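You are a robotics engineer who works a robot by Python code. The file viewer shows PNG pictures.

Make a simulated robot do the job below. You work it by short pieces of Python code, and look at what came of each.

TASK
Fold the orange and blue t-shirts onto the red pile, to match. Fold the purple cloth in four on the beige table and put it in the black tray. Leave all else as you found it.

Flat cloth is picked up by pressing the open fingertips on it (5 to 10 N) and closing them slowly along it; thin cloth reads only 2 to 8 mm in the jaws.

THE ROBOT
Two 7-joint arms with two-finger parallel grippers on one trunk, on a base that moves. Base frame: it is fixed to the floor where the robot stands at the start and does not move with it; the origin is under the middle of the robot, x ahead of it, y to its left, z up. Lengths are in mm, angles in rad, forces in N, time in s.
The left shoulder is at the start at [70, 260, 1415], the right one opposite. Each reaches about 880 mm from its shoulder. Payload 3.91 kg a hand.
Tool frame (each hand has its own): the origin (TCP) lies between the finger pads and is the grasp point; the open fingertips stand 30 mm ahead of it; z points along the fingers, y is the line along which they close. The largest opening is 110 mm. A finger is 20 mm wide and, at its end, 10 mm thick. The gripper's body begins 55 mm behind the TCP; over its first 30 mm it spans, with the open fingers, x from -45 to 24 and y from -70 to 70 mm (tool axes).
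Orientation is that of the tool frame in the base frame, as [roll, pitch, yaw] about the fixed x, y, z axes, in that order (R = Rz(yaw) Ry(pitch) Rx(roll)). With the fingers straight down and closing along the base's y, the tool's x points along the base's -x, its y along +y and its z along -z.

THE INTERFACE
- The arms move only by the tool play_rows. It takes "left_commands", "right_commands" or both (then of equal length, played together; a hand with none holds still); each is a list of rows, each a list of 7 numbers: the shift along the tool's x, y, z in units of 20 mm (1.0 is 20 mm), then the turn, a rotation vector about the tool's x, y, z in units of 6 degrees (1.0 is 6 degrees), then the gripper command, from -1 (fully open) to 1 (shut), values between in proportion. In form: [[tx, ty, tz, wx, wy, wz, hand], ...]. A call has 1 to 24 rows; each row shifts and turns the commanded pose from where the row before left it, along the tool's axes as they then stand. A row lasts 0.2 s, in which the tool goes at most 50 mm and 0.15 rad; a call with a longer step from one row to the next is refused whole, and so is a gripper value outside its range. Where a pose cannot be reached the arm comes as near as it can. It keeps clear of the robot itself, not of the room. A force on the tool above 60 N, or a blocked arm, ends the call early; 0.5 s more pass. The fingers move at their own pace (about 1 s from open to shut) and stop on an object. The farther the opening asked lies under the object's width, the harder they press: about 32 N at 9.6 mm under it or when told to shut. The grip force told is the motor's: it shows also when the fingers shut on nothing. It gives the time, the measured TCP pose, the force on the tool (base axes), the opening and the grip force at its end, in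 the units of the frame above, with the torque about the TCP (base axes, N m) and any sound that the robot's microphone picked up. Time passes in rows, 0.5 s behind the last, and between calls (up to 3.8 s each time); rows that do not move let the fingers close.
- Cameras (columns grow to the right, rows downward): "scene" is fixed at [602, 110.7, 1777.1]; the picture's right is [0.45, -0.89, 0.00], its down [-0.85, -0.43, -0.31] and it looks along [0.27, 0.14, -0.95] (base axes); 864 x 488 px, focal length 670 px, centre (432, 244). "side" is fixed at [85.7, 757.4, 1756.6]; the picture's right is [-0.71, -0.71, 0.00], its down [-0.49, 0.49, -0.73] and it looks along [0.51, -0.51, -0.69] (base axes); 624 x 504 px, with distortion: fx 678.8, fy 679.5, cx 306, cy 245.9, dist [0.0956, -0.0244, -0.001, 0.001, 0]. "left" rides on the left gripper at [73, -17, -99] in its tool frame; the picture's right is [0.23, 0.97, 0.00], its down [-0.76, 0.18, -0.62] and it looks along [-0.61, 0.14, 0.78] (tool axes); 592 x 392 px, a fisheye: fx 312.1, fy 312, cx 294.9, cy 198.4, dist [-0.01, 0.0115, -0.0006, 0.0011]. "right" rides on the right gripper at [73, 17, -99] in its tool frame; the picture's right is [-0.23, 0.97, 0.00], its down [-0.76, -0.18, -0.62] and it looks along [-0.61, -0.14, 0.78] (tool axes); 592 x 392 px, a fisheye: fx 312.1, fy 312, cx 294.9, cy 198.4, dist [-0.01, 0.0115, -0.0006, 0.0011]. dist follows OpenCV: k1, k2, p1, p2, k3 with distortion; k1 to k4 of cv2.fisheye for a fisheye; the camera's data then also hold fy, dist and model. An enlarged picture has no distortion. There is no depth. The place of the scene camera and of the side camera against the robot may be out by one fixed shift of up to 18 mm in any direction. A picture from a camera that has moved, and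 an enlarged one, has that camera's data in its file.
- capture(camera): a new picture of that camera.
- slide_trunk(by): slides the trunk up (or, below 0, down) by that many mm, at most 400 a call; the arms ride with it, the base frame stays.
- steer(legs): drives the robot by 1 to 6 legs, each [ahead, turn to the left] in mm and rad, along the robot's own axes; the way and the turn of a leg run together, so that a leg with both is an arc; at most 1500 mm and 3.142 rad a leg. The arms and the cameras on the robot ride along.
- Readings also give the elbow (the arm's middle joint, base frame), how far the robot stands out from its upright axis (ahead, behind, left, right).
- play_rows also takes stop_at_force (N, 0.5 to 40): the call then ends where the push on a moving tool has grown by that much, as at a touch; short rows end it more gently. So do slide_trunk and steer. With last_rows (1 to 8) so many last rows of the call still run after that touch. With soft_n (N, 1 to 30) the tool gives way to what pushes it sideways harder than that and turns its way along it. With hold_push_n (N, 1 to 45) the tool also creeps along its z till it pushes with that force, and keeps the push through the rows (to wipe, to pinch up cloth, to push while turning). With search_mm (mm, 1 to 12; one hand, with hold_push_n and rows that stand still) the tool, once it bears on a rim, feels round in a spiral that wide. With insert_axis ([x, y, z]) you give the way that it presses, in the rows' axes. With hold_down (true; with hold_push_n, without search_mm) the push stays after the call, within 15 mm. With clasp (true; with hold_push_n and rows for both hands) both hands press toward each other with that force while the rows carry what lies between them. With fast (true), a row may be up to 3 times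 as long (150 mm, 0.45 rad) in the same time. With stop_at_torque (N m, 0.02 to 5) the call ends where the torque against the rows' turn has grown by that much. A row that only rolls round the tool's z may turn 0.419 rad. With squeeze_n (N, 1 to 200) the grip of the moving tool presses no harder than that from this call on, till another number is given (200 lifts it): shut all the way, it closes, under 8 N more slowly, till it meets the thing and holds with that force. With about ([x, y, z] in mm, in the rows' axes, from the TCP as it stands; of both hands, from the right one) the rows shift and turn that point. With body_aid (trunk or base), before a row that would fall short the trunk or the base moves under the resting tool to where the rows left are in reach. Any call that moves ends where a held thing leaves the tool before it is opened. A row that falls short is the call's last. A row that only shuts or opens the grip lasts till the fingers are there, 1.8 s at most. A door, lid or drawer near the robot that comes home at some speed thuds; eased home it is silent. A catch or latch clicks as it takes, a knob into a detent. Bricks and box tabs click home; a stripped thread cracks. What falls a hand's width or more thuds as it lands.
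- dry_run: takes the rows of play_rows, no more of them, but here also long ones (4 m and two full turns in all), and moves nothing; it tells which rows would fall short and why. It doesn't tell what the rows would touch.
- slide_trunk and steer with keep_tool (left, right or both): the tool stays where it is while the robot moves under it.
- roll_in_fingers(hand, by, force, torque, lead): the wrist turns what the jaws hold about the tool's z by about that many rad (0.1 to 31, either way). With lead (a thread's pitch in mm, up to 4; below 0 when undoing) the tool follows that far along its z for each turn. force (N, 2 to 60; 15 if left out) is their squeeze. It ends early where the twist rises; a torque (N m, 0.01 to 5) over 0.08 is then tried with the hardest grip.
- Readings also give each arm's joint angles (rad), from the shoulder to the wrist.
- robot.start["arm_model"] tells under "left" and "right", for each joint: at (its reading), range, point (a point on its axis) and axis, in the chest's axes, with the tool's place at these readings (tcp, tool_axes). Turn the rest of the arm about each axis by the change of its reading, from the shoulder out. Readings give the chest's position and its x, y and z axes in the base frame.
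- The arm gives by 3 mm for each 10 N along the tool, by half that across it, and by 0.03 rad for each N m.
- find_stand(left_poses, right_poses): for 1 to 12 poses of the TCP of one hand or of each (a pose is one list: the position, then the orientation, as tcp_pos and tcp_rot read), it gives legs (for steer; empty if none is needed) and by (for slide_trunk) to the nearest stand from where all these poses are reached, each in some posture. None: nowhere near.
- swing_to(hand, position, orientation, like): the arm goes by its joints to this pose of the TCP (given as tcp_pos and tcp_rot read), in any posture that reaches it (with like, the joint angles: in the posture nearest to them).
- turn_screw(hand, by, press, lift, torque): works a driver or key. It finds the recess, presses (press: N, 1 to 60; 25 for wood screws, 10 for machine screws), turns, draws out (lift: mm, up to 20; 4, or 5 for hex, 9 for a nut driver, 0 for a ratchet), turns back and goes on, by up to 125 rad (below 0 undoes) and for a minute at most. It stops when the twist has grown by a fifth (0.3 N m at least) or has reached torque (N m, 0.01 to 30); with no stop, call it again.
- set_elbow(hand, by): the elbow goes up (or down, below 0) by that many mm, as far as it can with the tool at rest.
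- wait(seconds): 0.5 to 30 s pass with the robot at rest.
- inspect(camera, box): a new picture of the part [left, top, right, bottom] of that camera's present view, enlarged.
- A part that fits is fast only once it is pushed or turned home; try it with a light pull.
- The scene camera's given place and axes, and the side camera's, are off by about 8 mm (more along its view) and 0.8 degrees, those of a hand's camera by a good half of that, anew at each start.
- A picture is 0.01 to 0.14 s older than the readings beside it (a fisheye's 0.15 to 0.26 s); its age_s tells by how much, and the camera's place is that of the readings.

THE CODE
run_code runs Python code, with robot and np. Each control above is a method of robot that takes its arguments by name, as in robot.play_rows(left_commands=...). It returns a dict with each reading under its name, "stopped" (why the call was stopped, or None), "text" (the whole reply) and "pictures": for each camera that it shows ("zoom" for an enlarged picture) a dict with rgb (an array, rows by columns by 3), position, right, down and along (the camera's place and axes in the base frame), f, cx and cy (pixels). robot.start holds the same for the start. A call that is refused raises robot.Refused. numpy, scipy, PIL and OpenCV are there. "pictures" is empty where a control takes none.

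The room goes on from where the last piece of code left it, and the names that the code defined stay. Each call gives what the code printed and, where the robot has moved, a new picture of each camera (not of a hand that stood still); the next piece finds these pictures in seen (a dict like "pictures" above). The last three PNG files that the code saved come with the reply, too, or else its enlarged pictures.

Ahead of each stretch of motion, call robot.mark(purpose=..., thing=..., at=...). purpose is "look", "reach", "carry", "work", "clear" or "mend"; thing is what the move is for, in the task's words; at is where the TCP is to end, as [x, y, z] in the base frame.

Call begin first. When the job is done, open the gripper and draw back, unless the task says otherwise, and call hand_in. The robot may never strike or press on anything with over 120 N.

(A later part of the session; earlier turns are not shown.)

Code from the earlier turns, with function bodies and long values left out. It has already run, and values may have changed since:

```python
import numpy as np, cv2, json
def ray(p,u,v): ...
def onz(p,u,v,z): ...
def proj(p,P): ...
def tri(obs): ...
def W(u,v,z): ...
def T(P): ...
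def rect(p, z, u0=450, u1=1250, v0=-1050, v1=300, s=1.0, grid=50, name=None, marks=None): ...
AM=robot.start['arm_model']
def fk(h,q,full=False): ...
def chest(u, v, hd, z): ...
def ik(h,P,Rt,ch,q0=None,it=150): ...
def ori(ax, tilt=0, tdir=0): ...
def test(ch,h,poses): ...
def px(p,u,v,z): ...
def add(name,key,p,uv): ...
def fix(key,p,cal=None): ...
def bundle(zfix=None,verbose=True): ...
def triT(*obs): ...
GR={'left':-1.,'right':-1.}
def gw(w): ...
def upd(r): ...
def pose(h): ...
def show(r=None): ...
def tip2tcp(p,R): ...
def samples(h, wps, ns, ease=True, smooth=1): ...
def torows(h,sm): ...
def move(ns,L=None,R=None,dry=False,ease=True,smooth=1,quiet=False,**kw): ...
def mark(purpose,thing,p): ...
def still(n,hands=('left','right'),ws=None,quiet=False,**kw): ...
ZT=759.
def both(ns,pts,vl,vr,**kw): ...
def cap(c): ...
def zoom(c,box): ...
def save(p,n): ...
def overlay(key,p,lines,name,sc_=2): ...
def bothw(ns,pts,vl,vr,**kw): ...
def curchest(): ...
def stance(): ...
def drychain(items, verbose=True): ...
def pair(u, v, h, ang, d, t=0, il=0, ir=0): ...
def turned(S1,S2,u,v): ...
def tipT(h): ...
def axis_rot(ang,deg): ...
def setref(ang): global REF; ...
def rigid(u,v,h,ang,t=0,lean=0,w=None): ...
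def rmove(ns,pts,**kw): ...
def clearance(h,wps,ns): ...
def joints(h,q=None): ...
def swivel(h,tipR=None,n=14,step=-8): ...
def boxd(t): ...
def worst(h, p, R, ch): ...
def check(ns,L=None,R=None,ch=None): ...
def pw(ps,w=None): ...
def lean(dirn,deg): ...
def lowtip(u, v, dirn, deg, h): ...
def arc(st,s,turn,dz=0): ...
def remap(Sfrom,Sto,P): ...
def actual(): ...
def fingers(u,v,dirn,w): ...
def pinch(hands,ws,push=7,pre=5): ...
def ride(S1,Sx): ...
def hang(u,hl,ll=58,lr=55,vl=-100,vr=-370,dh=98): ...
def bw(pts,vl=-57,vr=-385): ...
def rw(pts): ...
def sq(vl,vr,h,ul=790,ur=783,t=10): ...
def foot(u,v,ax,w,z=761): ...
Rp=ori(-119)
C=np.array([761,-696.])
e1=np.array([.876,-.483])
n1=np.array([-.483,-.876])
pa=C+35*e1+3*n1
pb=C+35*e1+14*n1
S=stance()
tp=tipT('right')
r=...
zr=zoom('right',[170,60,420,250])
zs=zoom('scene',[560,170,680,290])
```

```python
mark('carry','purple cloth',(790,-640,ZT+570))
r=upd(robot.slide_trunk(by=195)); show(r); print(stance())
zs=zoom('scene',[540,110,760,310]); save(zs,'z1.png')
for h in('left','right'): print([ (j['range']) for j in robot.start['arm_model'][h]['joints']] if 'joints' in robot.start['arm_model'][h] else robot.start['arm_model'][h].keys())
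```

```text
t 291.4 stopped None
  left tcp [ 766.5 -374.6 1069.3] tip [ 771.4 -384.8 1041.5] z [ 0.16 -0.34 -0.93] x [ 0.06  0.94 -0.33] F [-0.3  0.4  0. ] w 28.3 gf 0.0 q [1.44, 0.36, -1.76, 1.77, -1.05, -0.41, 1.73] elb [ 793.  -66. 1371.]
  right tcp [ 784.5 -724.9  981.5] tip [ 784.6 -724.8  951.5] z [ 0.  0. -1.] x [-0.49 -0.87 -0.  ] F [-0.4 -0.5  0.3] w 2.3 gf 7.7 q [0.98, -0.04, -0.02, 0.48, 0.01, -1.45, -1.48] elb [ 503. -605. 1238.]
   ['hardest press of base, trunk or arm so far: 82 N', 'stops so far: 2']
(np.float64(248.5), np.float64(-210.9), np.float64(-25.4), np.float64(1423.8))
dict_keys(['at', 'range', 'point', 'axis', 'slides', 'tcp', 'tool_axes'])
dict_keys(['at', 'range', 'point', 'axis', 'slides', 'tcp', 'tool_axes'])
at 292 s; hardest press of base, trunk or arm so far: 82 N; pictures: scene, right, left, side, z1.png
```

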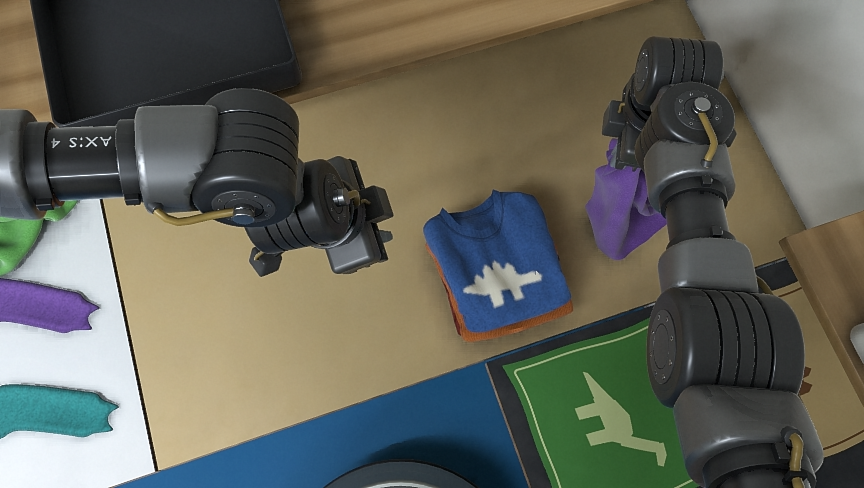

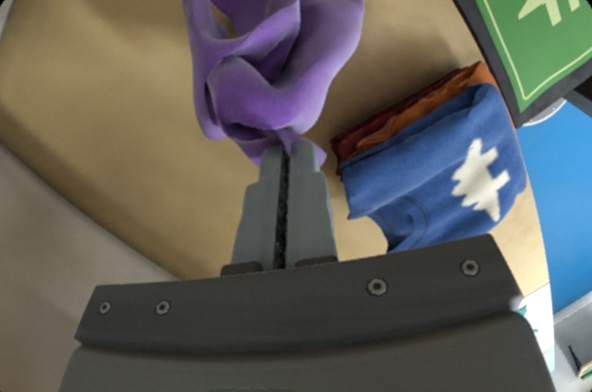

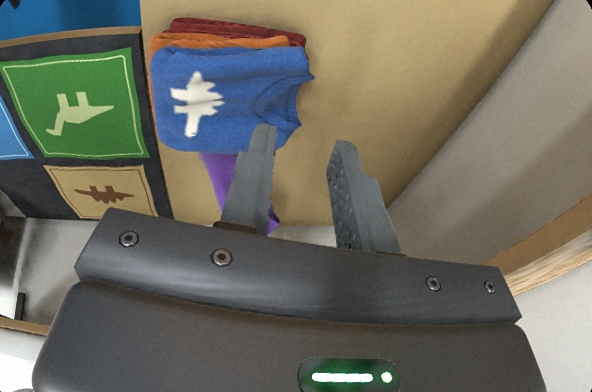

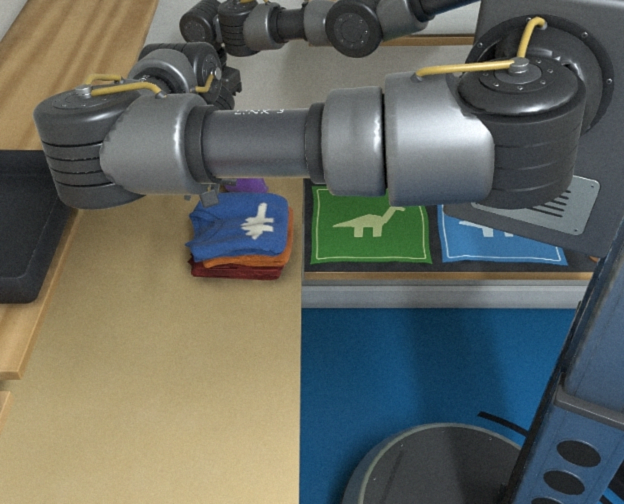

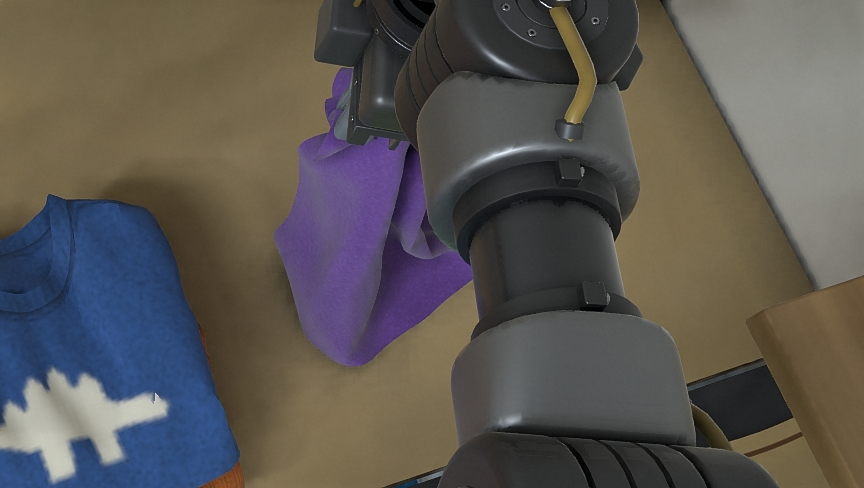

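```python
print(AM['right']['range'],AM['left']['range'])
for (u,v,h,ax,t,td) in[(790,-720,560,-30,60,-30),(790,-720,560,-60,60,-30),(770,-700,570,-25,70,-25),(780,-660,570,-25,70,-25),(780,-720,560,-119,60,-30),(780,-720,560,-25,50,-25)]:
    print((u,v,h,ax,t,td))
    Rw=[((u,v,ZT+h),ori(ax,t,td),None)]
    check(16,R=Rw); move(16,R=Rw,dry=True)
```

```text
[[-1.15192, 2.96706], [-0.40143, 2.56563], [-2.56563, 2.56563], [0.03491, 2.51327], [-1.46608, 1.46608], [-2.00713, 2.00713], [-3.00197, 3.00197]] [[-1.15192, 2.96706], [-0.40143, 2.56563], [-2.56563, 2.56563], [0.03491, 2.51327], [-1.46608, 1.46608], [-2.00713, 2.00713], [-3.00197, 3.00197]]
(790, -720, 560, -30, 60, -30)
right worst-case elbow 36 (row 15 ) j5 70 (row 1 ) hand 65 (row 1 ) body over table 288
right max step 24.8 0.124
every row is in reach
(790, -720, 560, -60, 60, -30)
right worst-case elbow 36 (row 15 ) j5 68 (row 1 ) hand 66 (row 1 ) body over table 288
right max step 24.8 0.098
every row is in reach
(770, -700, 570, -25, 70, -25)
right worst-case elbow 17 (row 15 ) j5 70 (row 1 ) hand 66 (row 1 ) body over table 288
right max step 25.6 0.134
every row is in reach
(780, -660, 570, -25, 70, -25)
right worst-case elbow 28 (row 15 ) j5 70 (row 1 ) hand 66 (row 1 ) body over table 288
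right max step 26.1 0.134
every row is in reach
(780, -720, 560, -119, 60, -30)
right worst-case elbow 28 (row 9 ) j5 65 (row 1 ) hand 67 (row 1 ) body over table 288
right max step 24.9 0.072
every row is in reach
(780, -720, 560, -25, 50, -25)
right worst-case elbow 42 (row 14 ) j5 69 (row 1 ) hand 65 (row 1 ) body over table 288
right max step 24.9 0.124
every row is in reach
at 293 s; hardest press of base, trunk or arm so far: 82 N; pictures: scene, side
```

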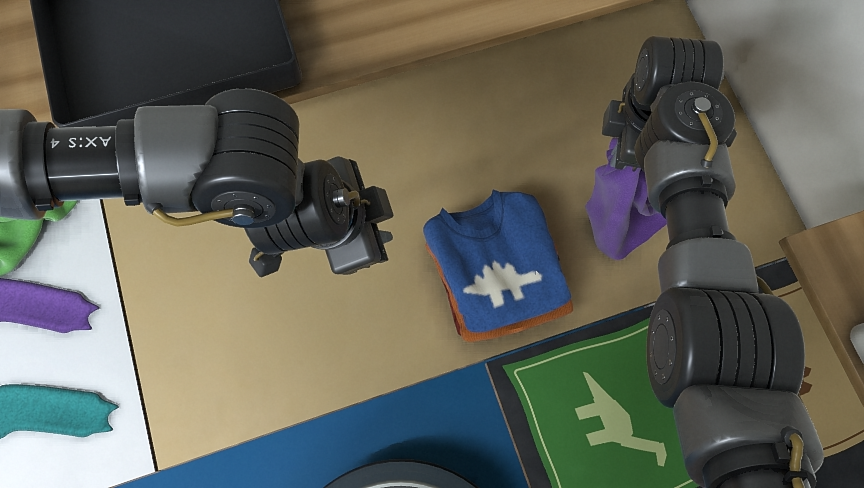

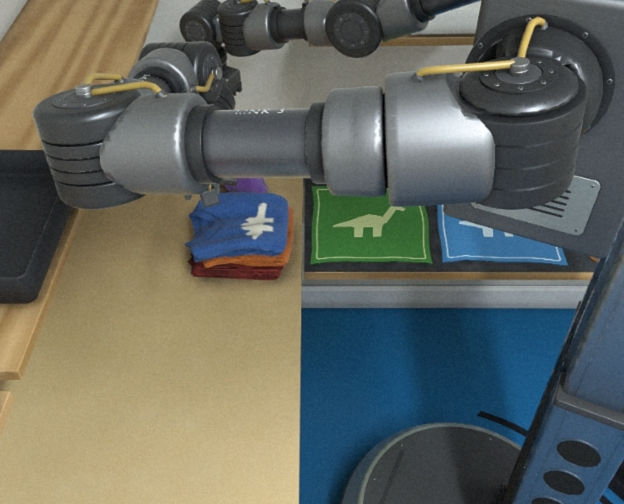

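```python
Rw=[((785,-730,ZT+560),ori(-30,55,-30),None)]
check(16,R=Rw); d=move(16,R=Rw,dry=True)
if 'every row' in d['text']:
    r=move(16,R=Rw); print(actual())
z2=zoom('side',[170,0,370,200]); save(z2,'z2.png')
zs=zoom('scene',[520,0,800,280]); save(zs,'z1.png')
```

```text
right worst-case elbow 39 (row 15 ) j5 70 (row 1 ) hand 65 (row 1 ) body over table 288
right max step 24.8 0.121
every row is in reach
t 296.3 stopped None
  left tcp [ 765.4 -374.6 1070.4] tip [ 770.4 -384.7 1042.6] z [ 0.16 -0.34 -0.93] x [ 0.06  0.94 -0.33] F [-0.6  0.1 -0.1] w 28.3 gf 0.0 q [1.44, 0.36, -1.76, 1.77, -1.06, -0.41, 1.73] elb [ 793.  -66. 1371.]
  right tcp [ 765.7 -717.  1337. ] tip [ 786.8 -729.3 1319.7] z [ 0.71 -0.41 -0.58] x [ 0.5  -0.29  0.82] F [-0.3  0.1  1. ] w 2.3 gf 7.9 q [0.83, -0.04, 0.06, 1.85, -0.61, -1.75, -2.56] elb [ 477. -592. 1193.]
   ["right joints allow a turn about the tool's z of: [6.283, -0.698]", 'hardest press of base, trunk or arm so far: 82 N', 'stops so far: 2']
{'left': [('elb', 238, 'shelfW'), ('j5', 248, 'tray'), ('j6', 224, 'tray')], 'right': [('elb', 213, 'shelf2'), ('j5', 285, 'tray2'), ('j6', 360, 'tray2')]}
None
at 297 s; hardest press of base, trunk or arm so far: 82 N; pictures: scene, right, side, z2.png, z1.png
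```

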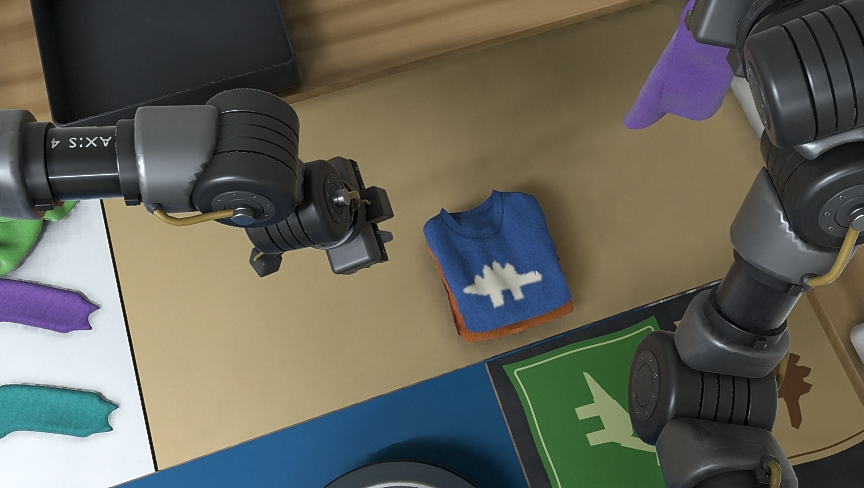

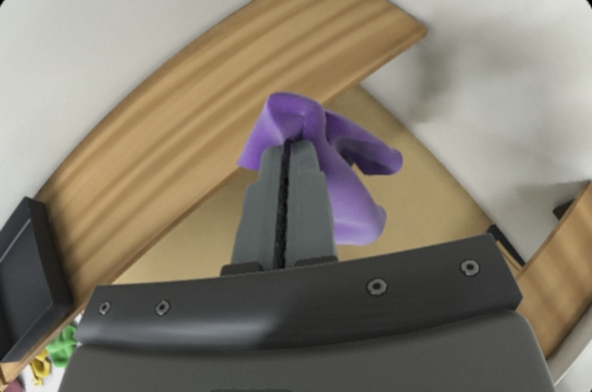

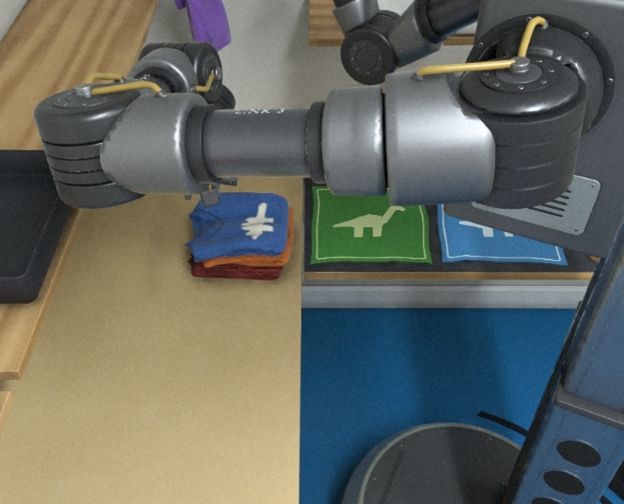

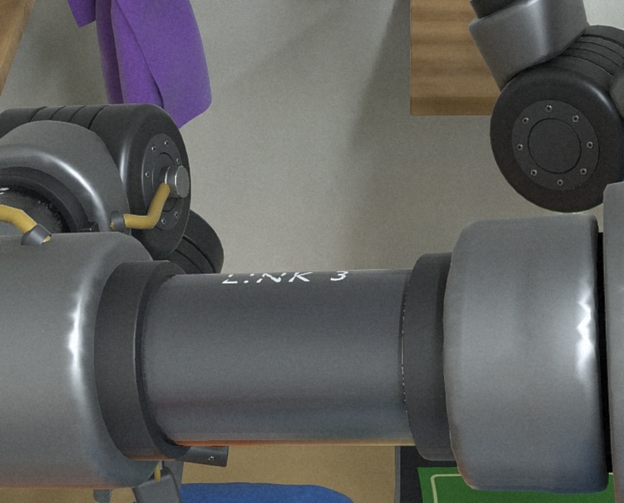

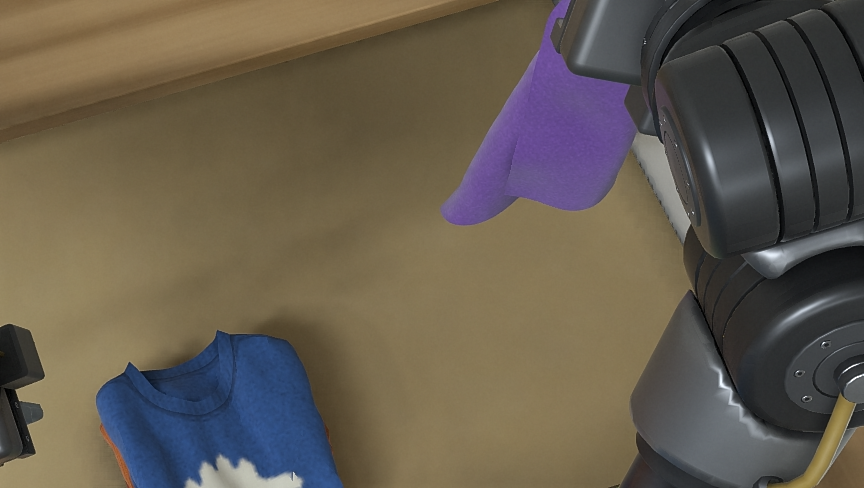

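```python
pl=cap('left'); save(pl,'l.png')
z2=zoom('side',[160,0,250,73]); save(z2,'z2.png')
zr=zoom('right',[220,70,420,260]); save(zr,'z3.png')
fs=fix('scene',zs)
for zz in(850,900,950,1000,1050,1100): 
    X=onz(fs,443,211,zz);print(zz,T(X).round(),proj(fix('side',z2),X[None]).round(),proj(fix('right',zr),X[None]).round())
```

```text
850 [ 881. -806.  850.] [[166. 968.]] [[332. 382.]]
900 [ 861. -782.  900.] [[199. 883.]] [[320. 405.]]
950 [ 841. -757.  950.] [[235. 791.]] [[305. 433.]]
1000 [ 820. -732. 1000.] [[273. 693.]] [[287. 467.]]
1050 [ 800. -708. 1050.] [[314. 587.]] [[264. 511.]]
1100 [ 780. -683. 1100.] [[359. 472.]] [[233. 569.]]
at 298 s; hardest press of base, trunk or arm so far: 82 N; pictures: l.png, z2.png, z3.png
```

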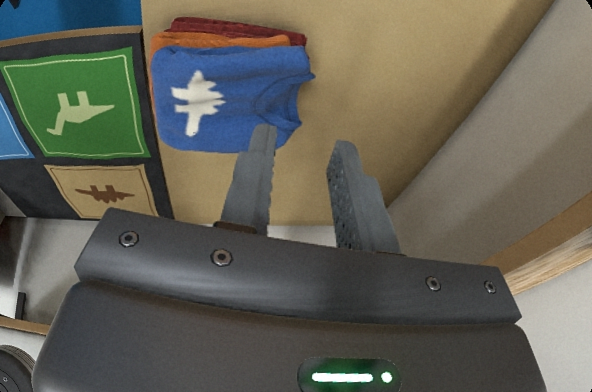

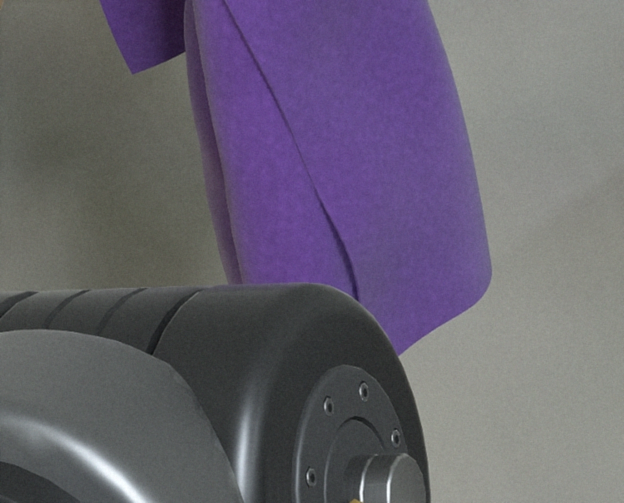

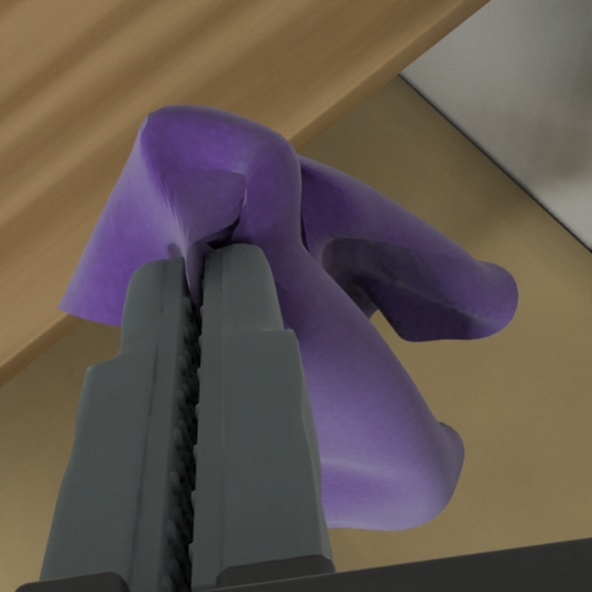

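```python
print('corner',triT(('side',z2,133,72),('right',zr,60,307)))
print('bulge',triT(('side',z2,491,285),('scene',zs,590,207)),triT(('side',z2,491,285),('right',zr,450,490)),triT(('side',z2,491,285),('right',zr,515,300)))
for k,q in (('a',(450,490)),('b',(515,300))):
    print(k,triT(('scene',zs,600,203),('right',zr,*q)))
zs2=zoom('scene',[610,0,750,140]); save(zs2,'z1.png')
z3=zoom('side',[170,0,240,56]); save(z3,'z2.png')
fsd=fix('side',z2)
for q in[(133,72),(491,285),(400,355)]:
    o,d=ray(fsd,*q)
    print(q,[T(o+d*(v-T(o)[1])/((d[1]-d[0])/2**.5)).round().tolist() for v in(-680,-730,-780)])
```

```text
corner (array([ 844., -700., 1215.]), [16.6, 16.6])
bulge (array([ 750., -772., 1108.]), [1.0, 1.0]) (array([ 749., -773., 1108.]), [1.6, 1.6]) (array([ 781., -864., 1064.]), [18.5, 18.5])
a (array([ 746., -771., 1120.]), [1.0, 1.0])
b (array([ 843., -948.,  846.]), [2.2, 2.2])
(133, 72) [[826.0, -680.0, 1215.0], [836.0, -730.0, 1192.0], [846.0, -780.0, 1169.0]]
(491, 285) [[739.0, -680.0, 1157.0], [746.0, -730.0, 1131.0], [752.0, -780.0, 1105.0]]
(400, 355) [[765.0, -680.0, 1137.0], [773.0, -730.0, 1110.0], [780.0, -780.0, 1083.0]]
at 298 s; hardest press of base, trunk or arm so far: 82 N; pictures: z1.png, z2.png
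```

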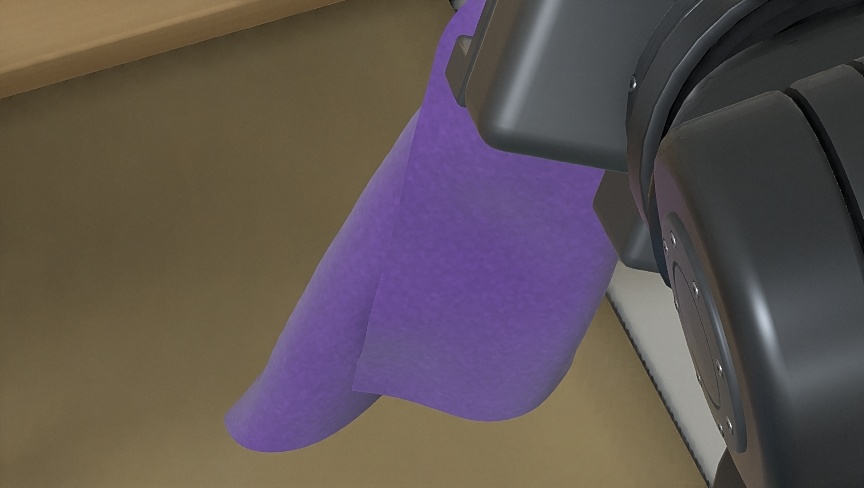

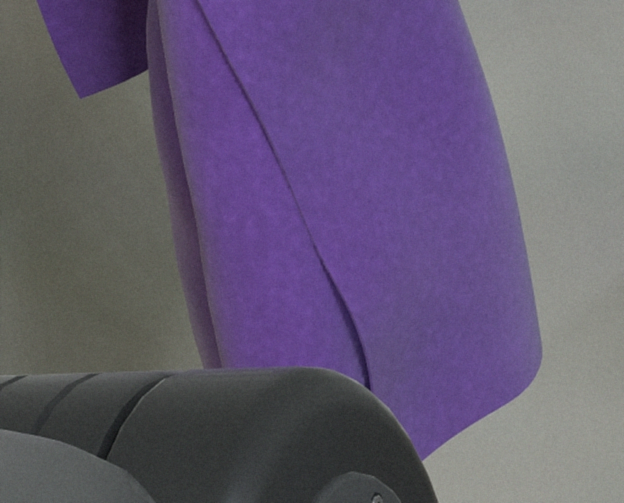

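```python
S1=stance();S2=arc(S1,-100,25.4);print(S1,S2)
def back(S1,S2,tip,R):
    c1,R1=chest(*S1);c2,R2=chest(*S2);M=R1@R2.T
    return tuple(T(c1+M@(W(*tip)-c2))),M@R
Rf=((750,-290,ZT+545),ori(-5,60,-5))
for Lf in[((620,-90,ZT+330),ori(70,65,-20)),((640,-80,ZT+330),ori(60,70,-30)),((620,-100,ZT+300),ori(80,60,-10))]:
    Lb=back(S1,S2,*Lf);Rb=back(S1,S2,*Rf);print(np.round(Lb[0]),np.round(Rb[0]))
    Lw=[(Lb[0],Lb[1],50)];Rw=[(Rb[0],Rb[1],None)]
    check(10,Lw,Rw);move(10,Lw,Rw,dry=True)
```

```text
(np.float64(248.0), np.float64(-210.5), np.float64(-25.4), np.float64(1424.4)) (np.float64(151.2), np.float64(-188.7), np.float64(0.0), np.float64(1424.4))
[ 714. -322. 1089.] [ 745. -559. 1304.]
left worst-case elbow 111 (row 1 ) j5 119 (row 1 ) hand 118 (row 1 ) body over table 302
right worst-case elbow 43 (row 1 ) j5 221 (row 1 ) hand 229 (row 1 ) body over table 549
left max step 12.6 0.13
right max step 20.6 0.011
left hand would fall short: row 7, 8, 9, 10 (row 7: joint 5 at its end (1 is at the shoulder); short by 4.0 mm and 0.035 rad; another posture of the arm reaches the last pose; with body_aid the robot looks for a place from which the rows are in reach)
[ 736. -322. 1089.] [ 745. -559. 1304.]
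left worst-case elbow 111 (row 1 ) j5 117 (row 1 ) hand 116 (row 1 ) body over table 293
right worst-case elbow 43 (row 1 ) j5 221 (row 1 ) hand 229 (row 1 ) body over table 549
left max step 11.2 0.147
right max step 20.6 0.011
every row is in reach
[ 710. -331. 1059.] [ 745. -559. 1304.]
left worst-case elbow 111 (row 2 ) j5 119 (row 1 ) hand 118 (row 1 ) body over table 282
right worst-case elbow 43 (row 1 ) j5 221 (row 1 ) hand 229 (row 1 ) body over table 549
left max step 11.4 0.115
right max step 20.6 0.011
left hand would fall short: row 8, 9, 10 (row 8: joint 3, 5 at its end (1 is at the shoulder); short by 9.0 mm and 0.087 rad; another posture of the arm reaches the last pose; with body_aid the robot looks for a place from which the rows are in reach)
at 298 s; hardest press of base, trunk or arm so far: 82 N; pictures: scene, side
```

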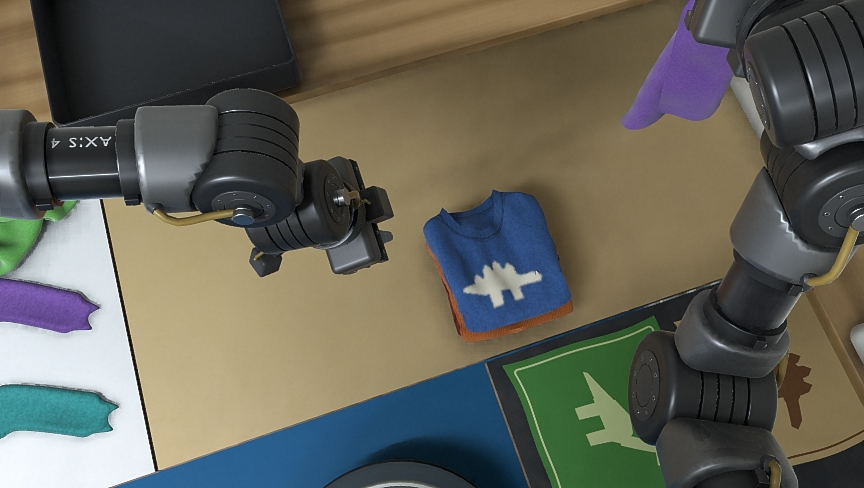

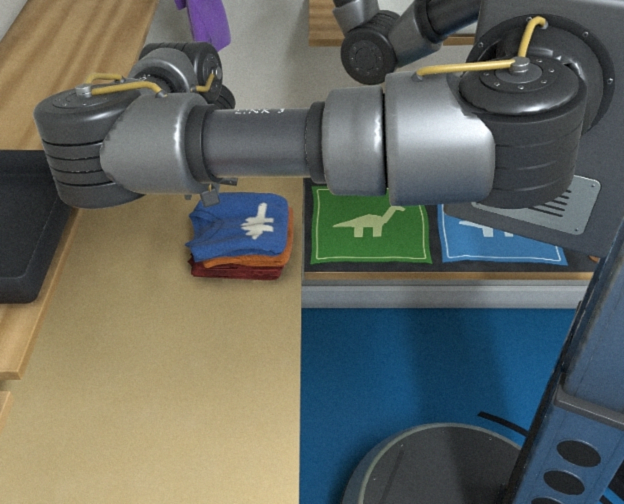

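```python
ok=None
for Lf in[((650,-95,ZT+330),ori(48,70,-42)),((640,-80,ZT+330),ori(60,70,-30))]:
    Lb=back(S1,S2,*Lf);Rb=back(S1,S2,*Rf)
    Lw=[(Lb[0],Lb[1],60)];Rw=[(Rb[0],Rb[1],None)]
    check(12,Lw,Rw);d=move(12,Lw,Rw,dry=True)
    if 'every row' in d['text']: ok=1;break
if ok:
    mark('carry','purple cloth',(750,-290,ZT+562))
    r=move(12,Lw,Rw); print(actual())
    S1=stance()
    for f in(.25,.5,.75,1): print(f,ride(S1,arc(S1,-100*f,25.4*f)))
```

```text
left worst-case elbow 111 (row 1 ) j5 114 (row 1 ) hand 114 (row 1 ) body over table 293
right worst-case elbow 42 (row 1 ) j5 220 (row 1 ) hand 229 (row 1 ) body over table 549
left max step 7.8 0.13
right max step 16.7 0.009
every row is in reach
t 300.5 stopped None
  left tcp [ 728.2 -312.8 1099.1] tip [ 739.1 -338.8 1088.9] z [ 0.36 -0.87 -0.34] x [ 0.92  0.39 -0.  ] F [-0.2 -0.1 -0.2] w 60.5 gf 0.1 q [0.96, 0.82, -1.9, 2.17, 0.56, -0.6, -0.7] elb [ 735.  129. 1256.]
  right tcp [ 722.7 -546.2 1319.2] tip [ 745.1 -559.4 1304.1] z [ 0.74 -0.44 -0.5 ] x [ 0.43 -0.25  0.86] F [-0.1 -0.   1.1] w 2.3 gf 8.1 q [0.71, -0.09, -0.38, 2.16, -0.7, -2.0, -2.1] elb [ 460. -550. 1158.]
   ["left joints allow a turn about the tool's z of: [2.269, -3.665]", "right joints allow a turn about the tool's z of: [1.396, -0.873]", 'hardest press of base, trunk or arm so far: 82 N', 'stops so far: 2']
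{'left': [('elb', 207, 'shelfW'), ('j5', 276, 'tray'), ('j6', 279, 'tray')], 'right': [('elb', 241, 'shelf2'), ('j5', 359, 'tray2'), ('j6', 436, 'tray2')]}
None
0.25 [([269, 315, 311], [727.0, -274.0, 1089.0], [732.0, -133.0, 1132.0]), ([275, 398, 444], [758.0, -493.0, 1304.0], [689.0, -462.0, 1432.0])]
0.5 [([338, 360, 352], [708.0, -211.0, 1089.0], [697.0, -70.0, 1132.0]), ([311, 430, 442], [762.0, -425.0, 1304.0], [691.0, -402.0, 1432.0])]
0.75 [([413, 412, 391], [682.0, -151.0, 1089.0], [656.0, -12.0, 1132.0]), ([347, 425, 448], [760.0, -358.0, 1304.0], [687.0, -343.0, 1432.0])]
1 [([493, 469, 439], [650.0, -94.0, 1089.0], [608.0, 41.0, 1132.0]), ([384, 430, 458], [750.0, -291.0, 1304.0], [675.0, -284.0, 1432.0])]
at 301 s; hardest press of base, trunk or arm so far: 82 N; pictures: scene, right, left, side
```

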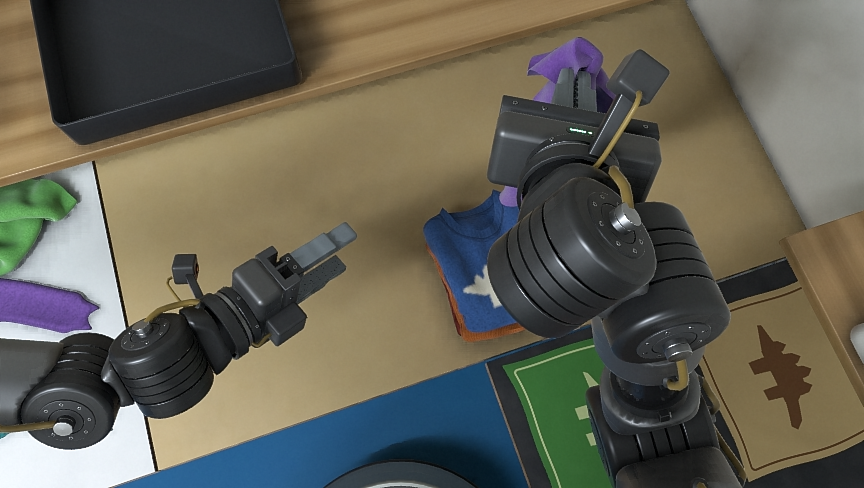

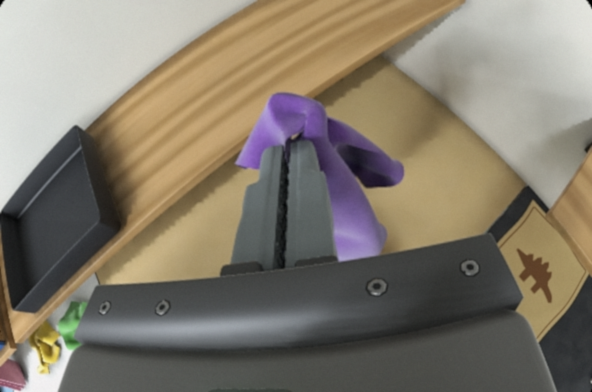

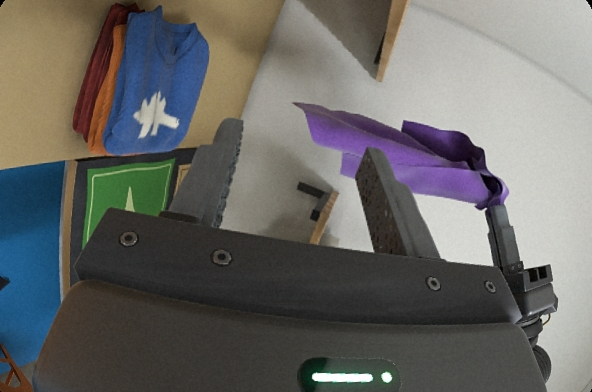

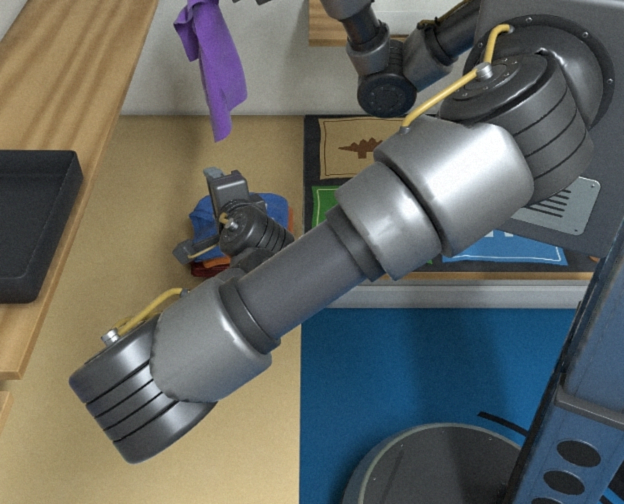

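```python
zA=zoom('side',[125,0,300,142]); save(zA,'z1.png')
zB=zoom('left',[285,50,525,250]); save(zB,'z2.png')
zC=zoom('scene',[510,25,640,115]); save(zC,'z3.png')
ZA0,ZB0,ZC0=zA,zB,zC
```

```text
at 304 s; hardest press of base, trunk or arm so far: 82 N; pictures: z1.png, z2.png, z3.png
```

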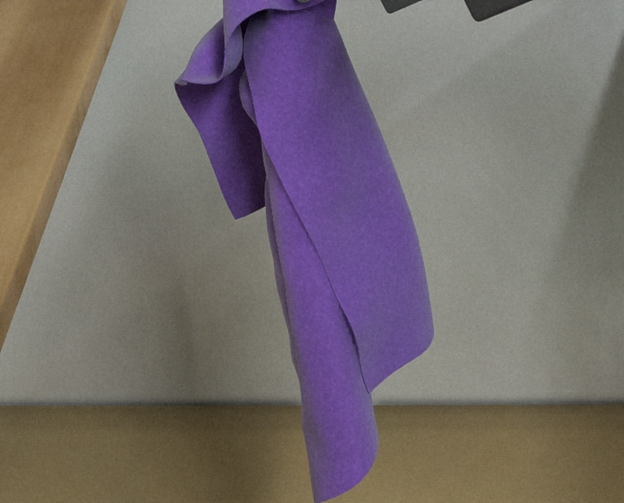

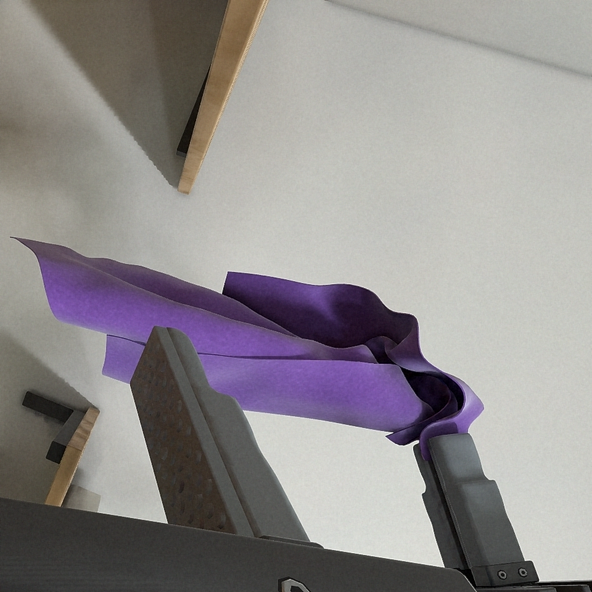

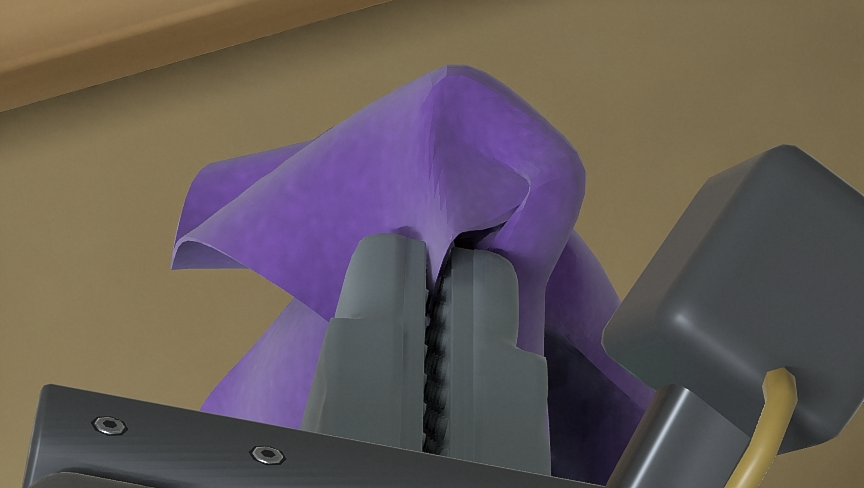

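```python
print('pinch',tipT('right').round())
K1=triT(('side',zA,235,218),('left',zB,227,272));print('K1',K1)
K2=triT(('side',zA,367,394),('left',zB,107,336));print('K2',K2)
K3=triT(('side',zA,314,502),('left',zB,10,237));print('K3',K3)
print('loop',triT(('side',zA,176,83),('left',zB,415,318)),triT(('side',zA,176,83),('scene',zC,176,243)))
zD=zoom('left',[455,140,520,215]); save(zD,'z1.png')
zE=zoom('side',[170,0,230,49]); save(zE,'z2.png')
zF=zoom('right',[230,80,350,200]); save(zF,'z3.png')
```

```text
pinch [ 745. -559. 1304.]
K1 (array([ 801., -606., 1157.]), [2.5, 2.5])
K2 (array([ 736., -535., 1102.]), [1.1, 1.1])
K3 (array([ 771., -560., 1021.]), [2.2, 2.2])
loop (array([ 807., -550., 1255.]), [3.7, 3.7]) (array([ 804., -550., 1251.]), [8.1, 8.1])
at 304 s; hardest press of base, trunk or arm so far: 82 N; pictures: z1.png, z2.png, z3.png
```

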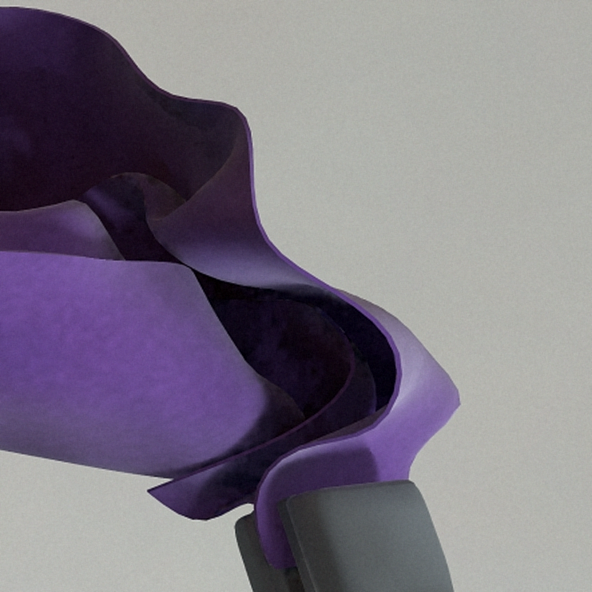

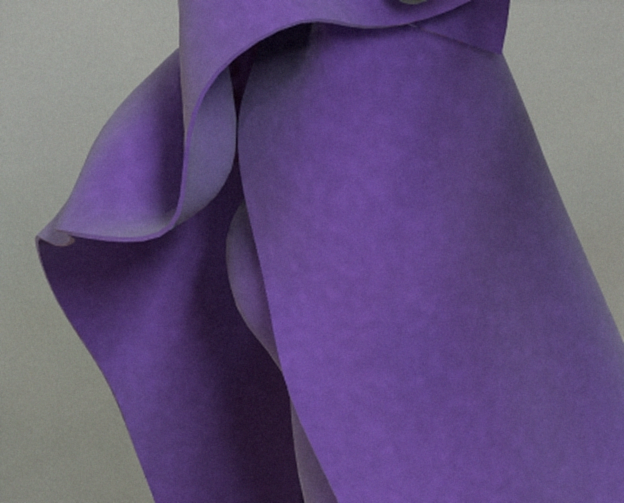

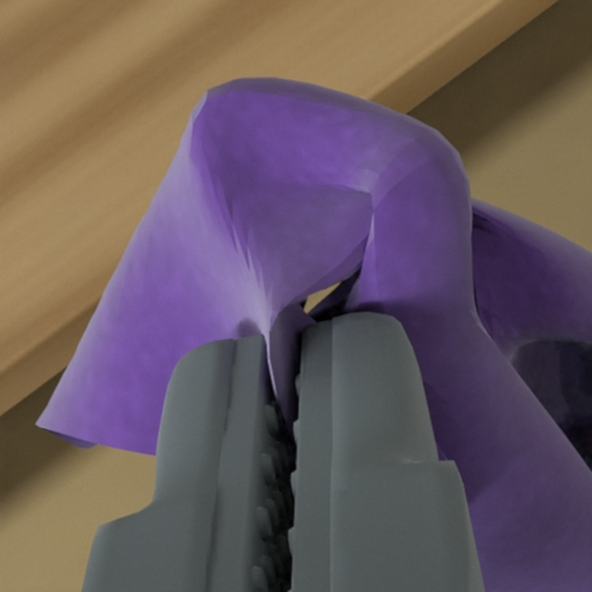

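```python
r=upd(robot.steer(legs=[[-100,np.deg2rad(25.4)]])); show(r); print(stance())
zA=zoom('side',[100,0,330,186]); save(zA,'z1.png')
zB=zoom('left',[285,50,525,250]); save(zB,'z2.png')
```

```text
t 306.6 stopped None
  left tcp [ 629.   -75.8 1099.3] tip [ 650.   -94.7 1089.2] z [ 0.7  -0.63 -0.34] x [0.67 0.74 0.  ] F [-0.4 -0.   0.2] w 60.5 gf 0.1 q [0.96, 0.82, -1.9, 2.17, 0.56, -0.6, -0.71] elb [ 448.  326. 1255.]
  right tcp [ 722.5 -288.9 1319.1] tip [ 748.5 -291.4 1304.2] z [ 0.86 -0.08 -0.5 ] x [ 0.49 -0.04  0.87] F [-0.2  0.1  0.9] w 2.3 gf 8.1 q [0.71, -0.08, -0.39, 2.16, -0.71, -1.99, -2.09] elb [ 487. -408. 1157.]
   ['hardest press of base, trunk or arm so far: 82 N', 'stops so far: 2']
(np.float64(150.2), np.float64(-187.1), np.float64(-0.2), np.float64(1424.1))
at 307 s; hardest press of base, trunk or arm so far: 82 N; pictures: scene, right, left, side, z1.png, z2.png
```

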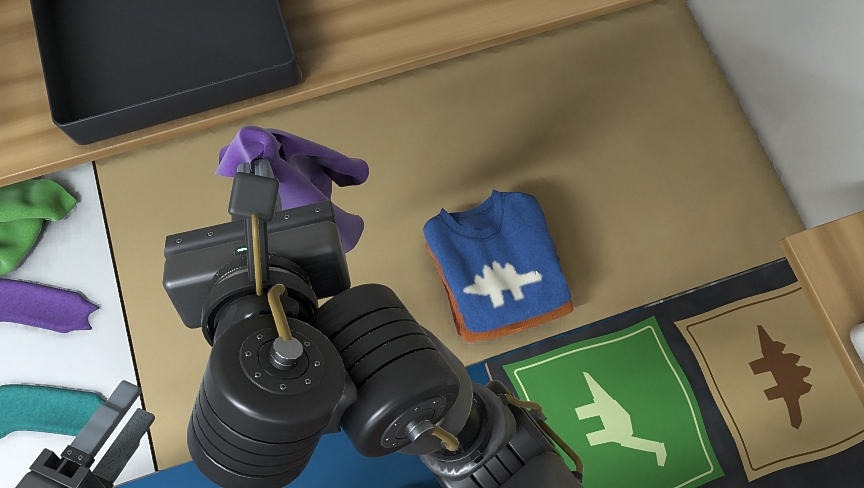

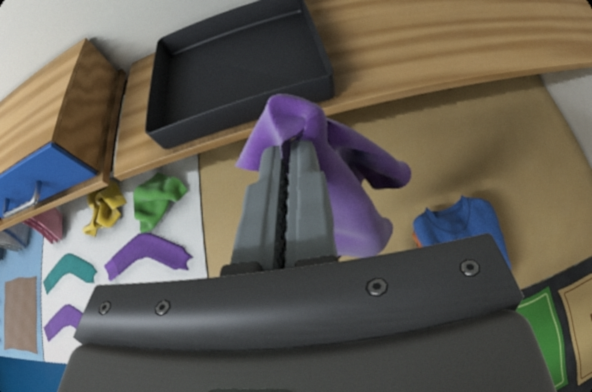

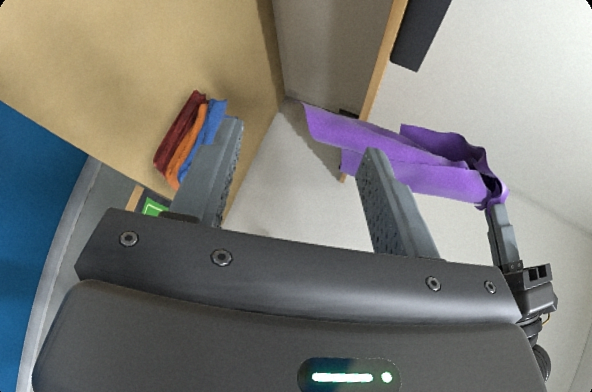

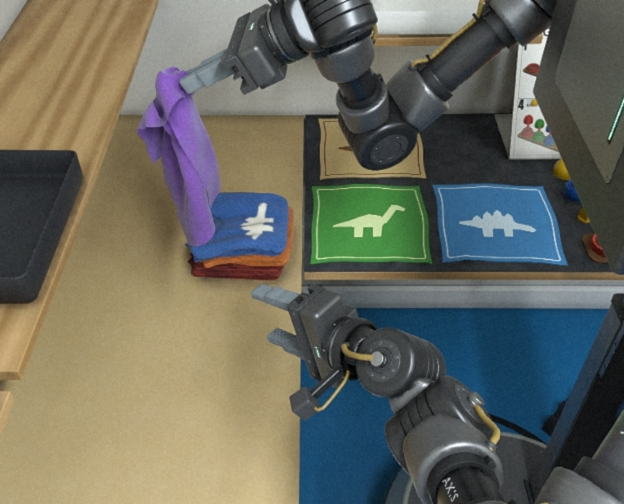

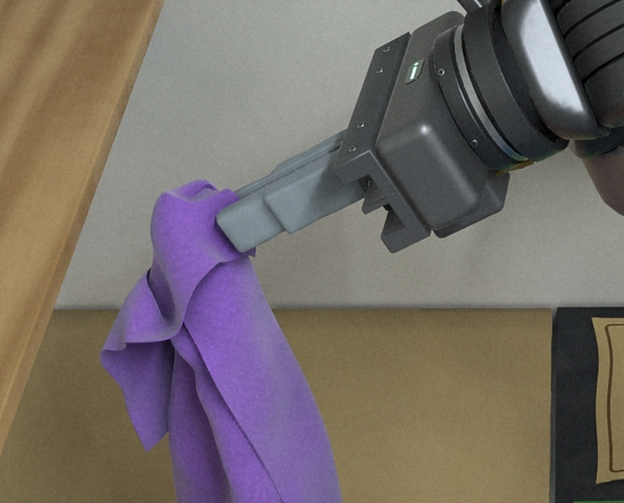

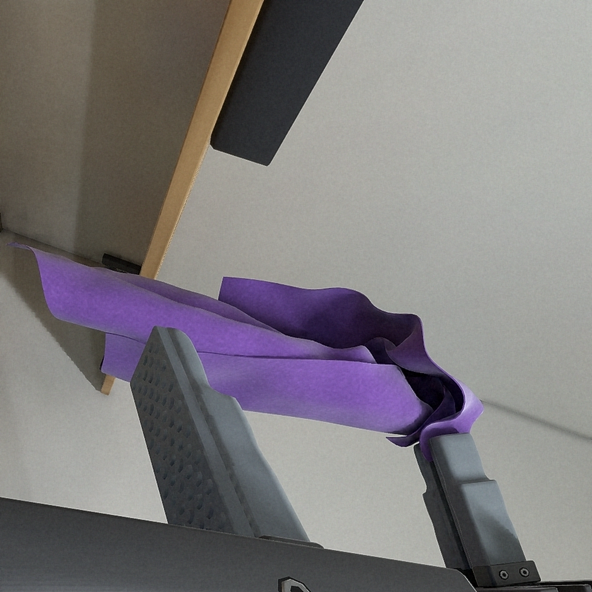

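```python
zA=zoom('side',[80,60,310,250]); save(zA,'z1.png')
zC=zoom('scene',[200,115,390,260]); save(zC,'z2.png')
zR=zoom('right',[230,70,430,270]); save(zR,'z3.png')
```

```text
at 312 s; hardest press of base, trunk or arm so far: 82 N; pictures: z1.png, z2.png, z3.png
```

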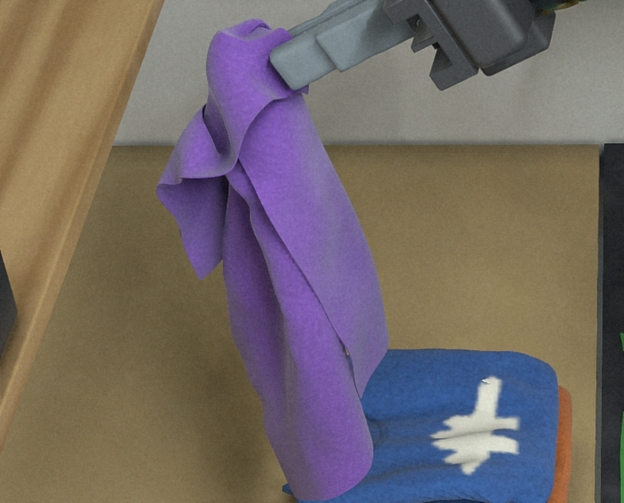

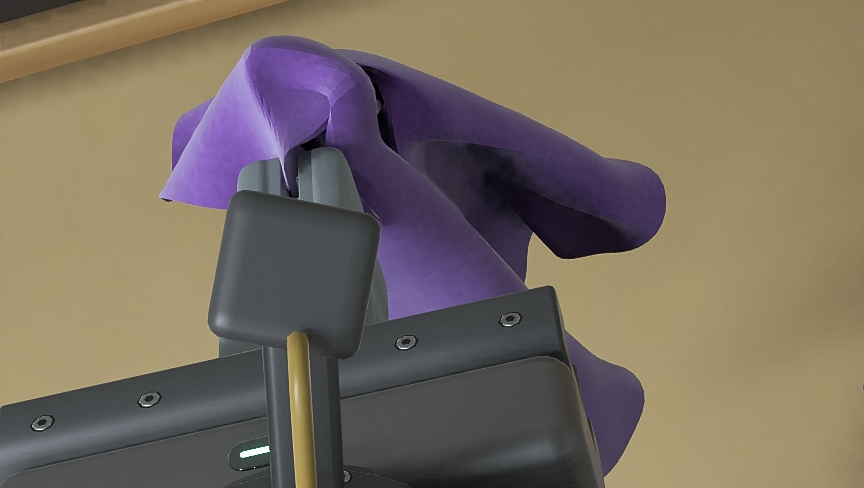

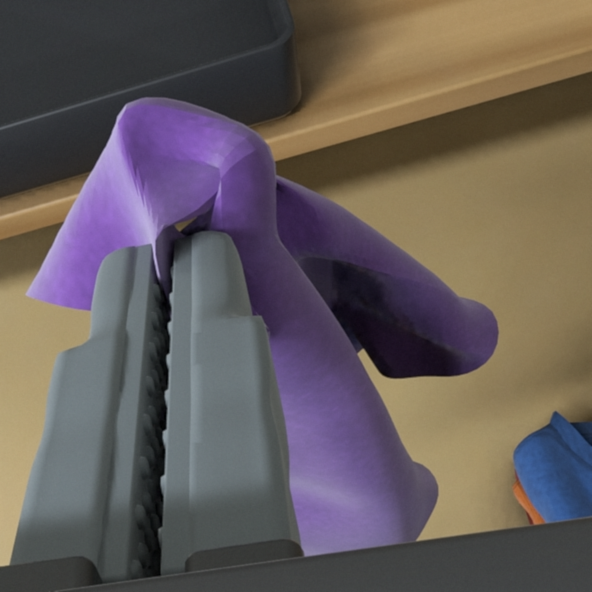

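```python
zB=zoom('left',[385,95,475,185]); save(zB,'z2.png')
zA2=zoom('side',[125,110,205,175]); save(zA2,'z1.png')
print('lobe',triT(('scene',zC,665,200),('right',zR,497,335)), triT(('scene',zC,563,258),('right',zR,385,377)))
print('loop',triT(('scene',zC,161,198),('side',zA,157,189)),triT(('right',zR,27,293),('side',zA,157,189)))
```

```text
lobe (array([ 777., -379., 1168.]), [2.7, 2.7]) (array([ 785., -345., 1132.]), [2.0, 2.0])
loop (array([ 803., -253., 1249.]), [15.8, 15.8]) (array([ 803., -247., 1252.]), [14.2, 14.2])
at 312 s; hardest press of base, trunk or arm so far: 82 N; pictures: z2.png, z1.png
```

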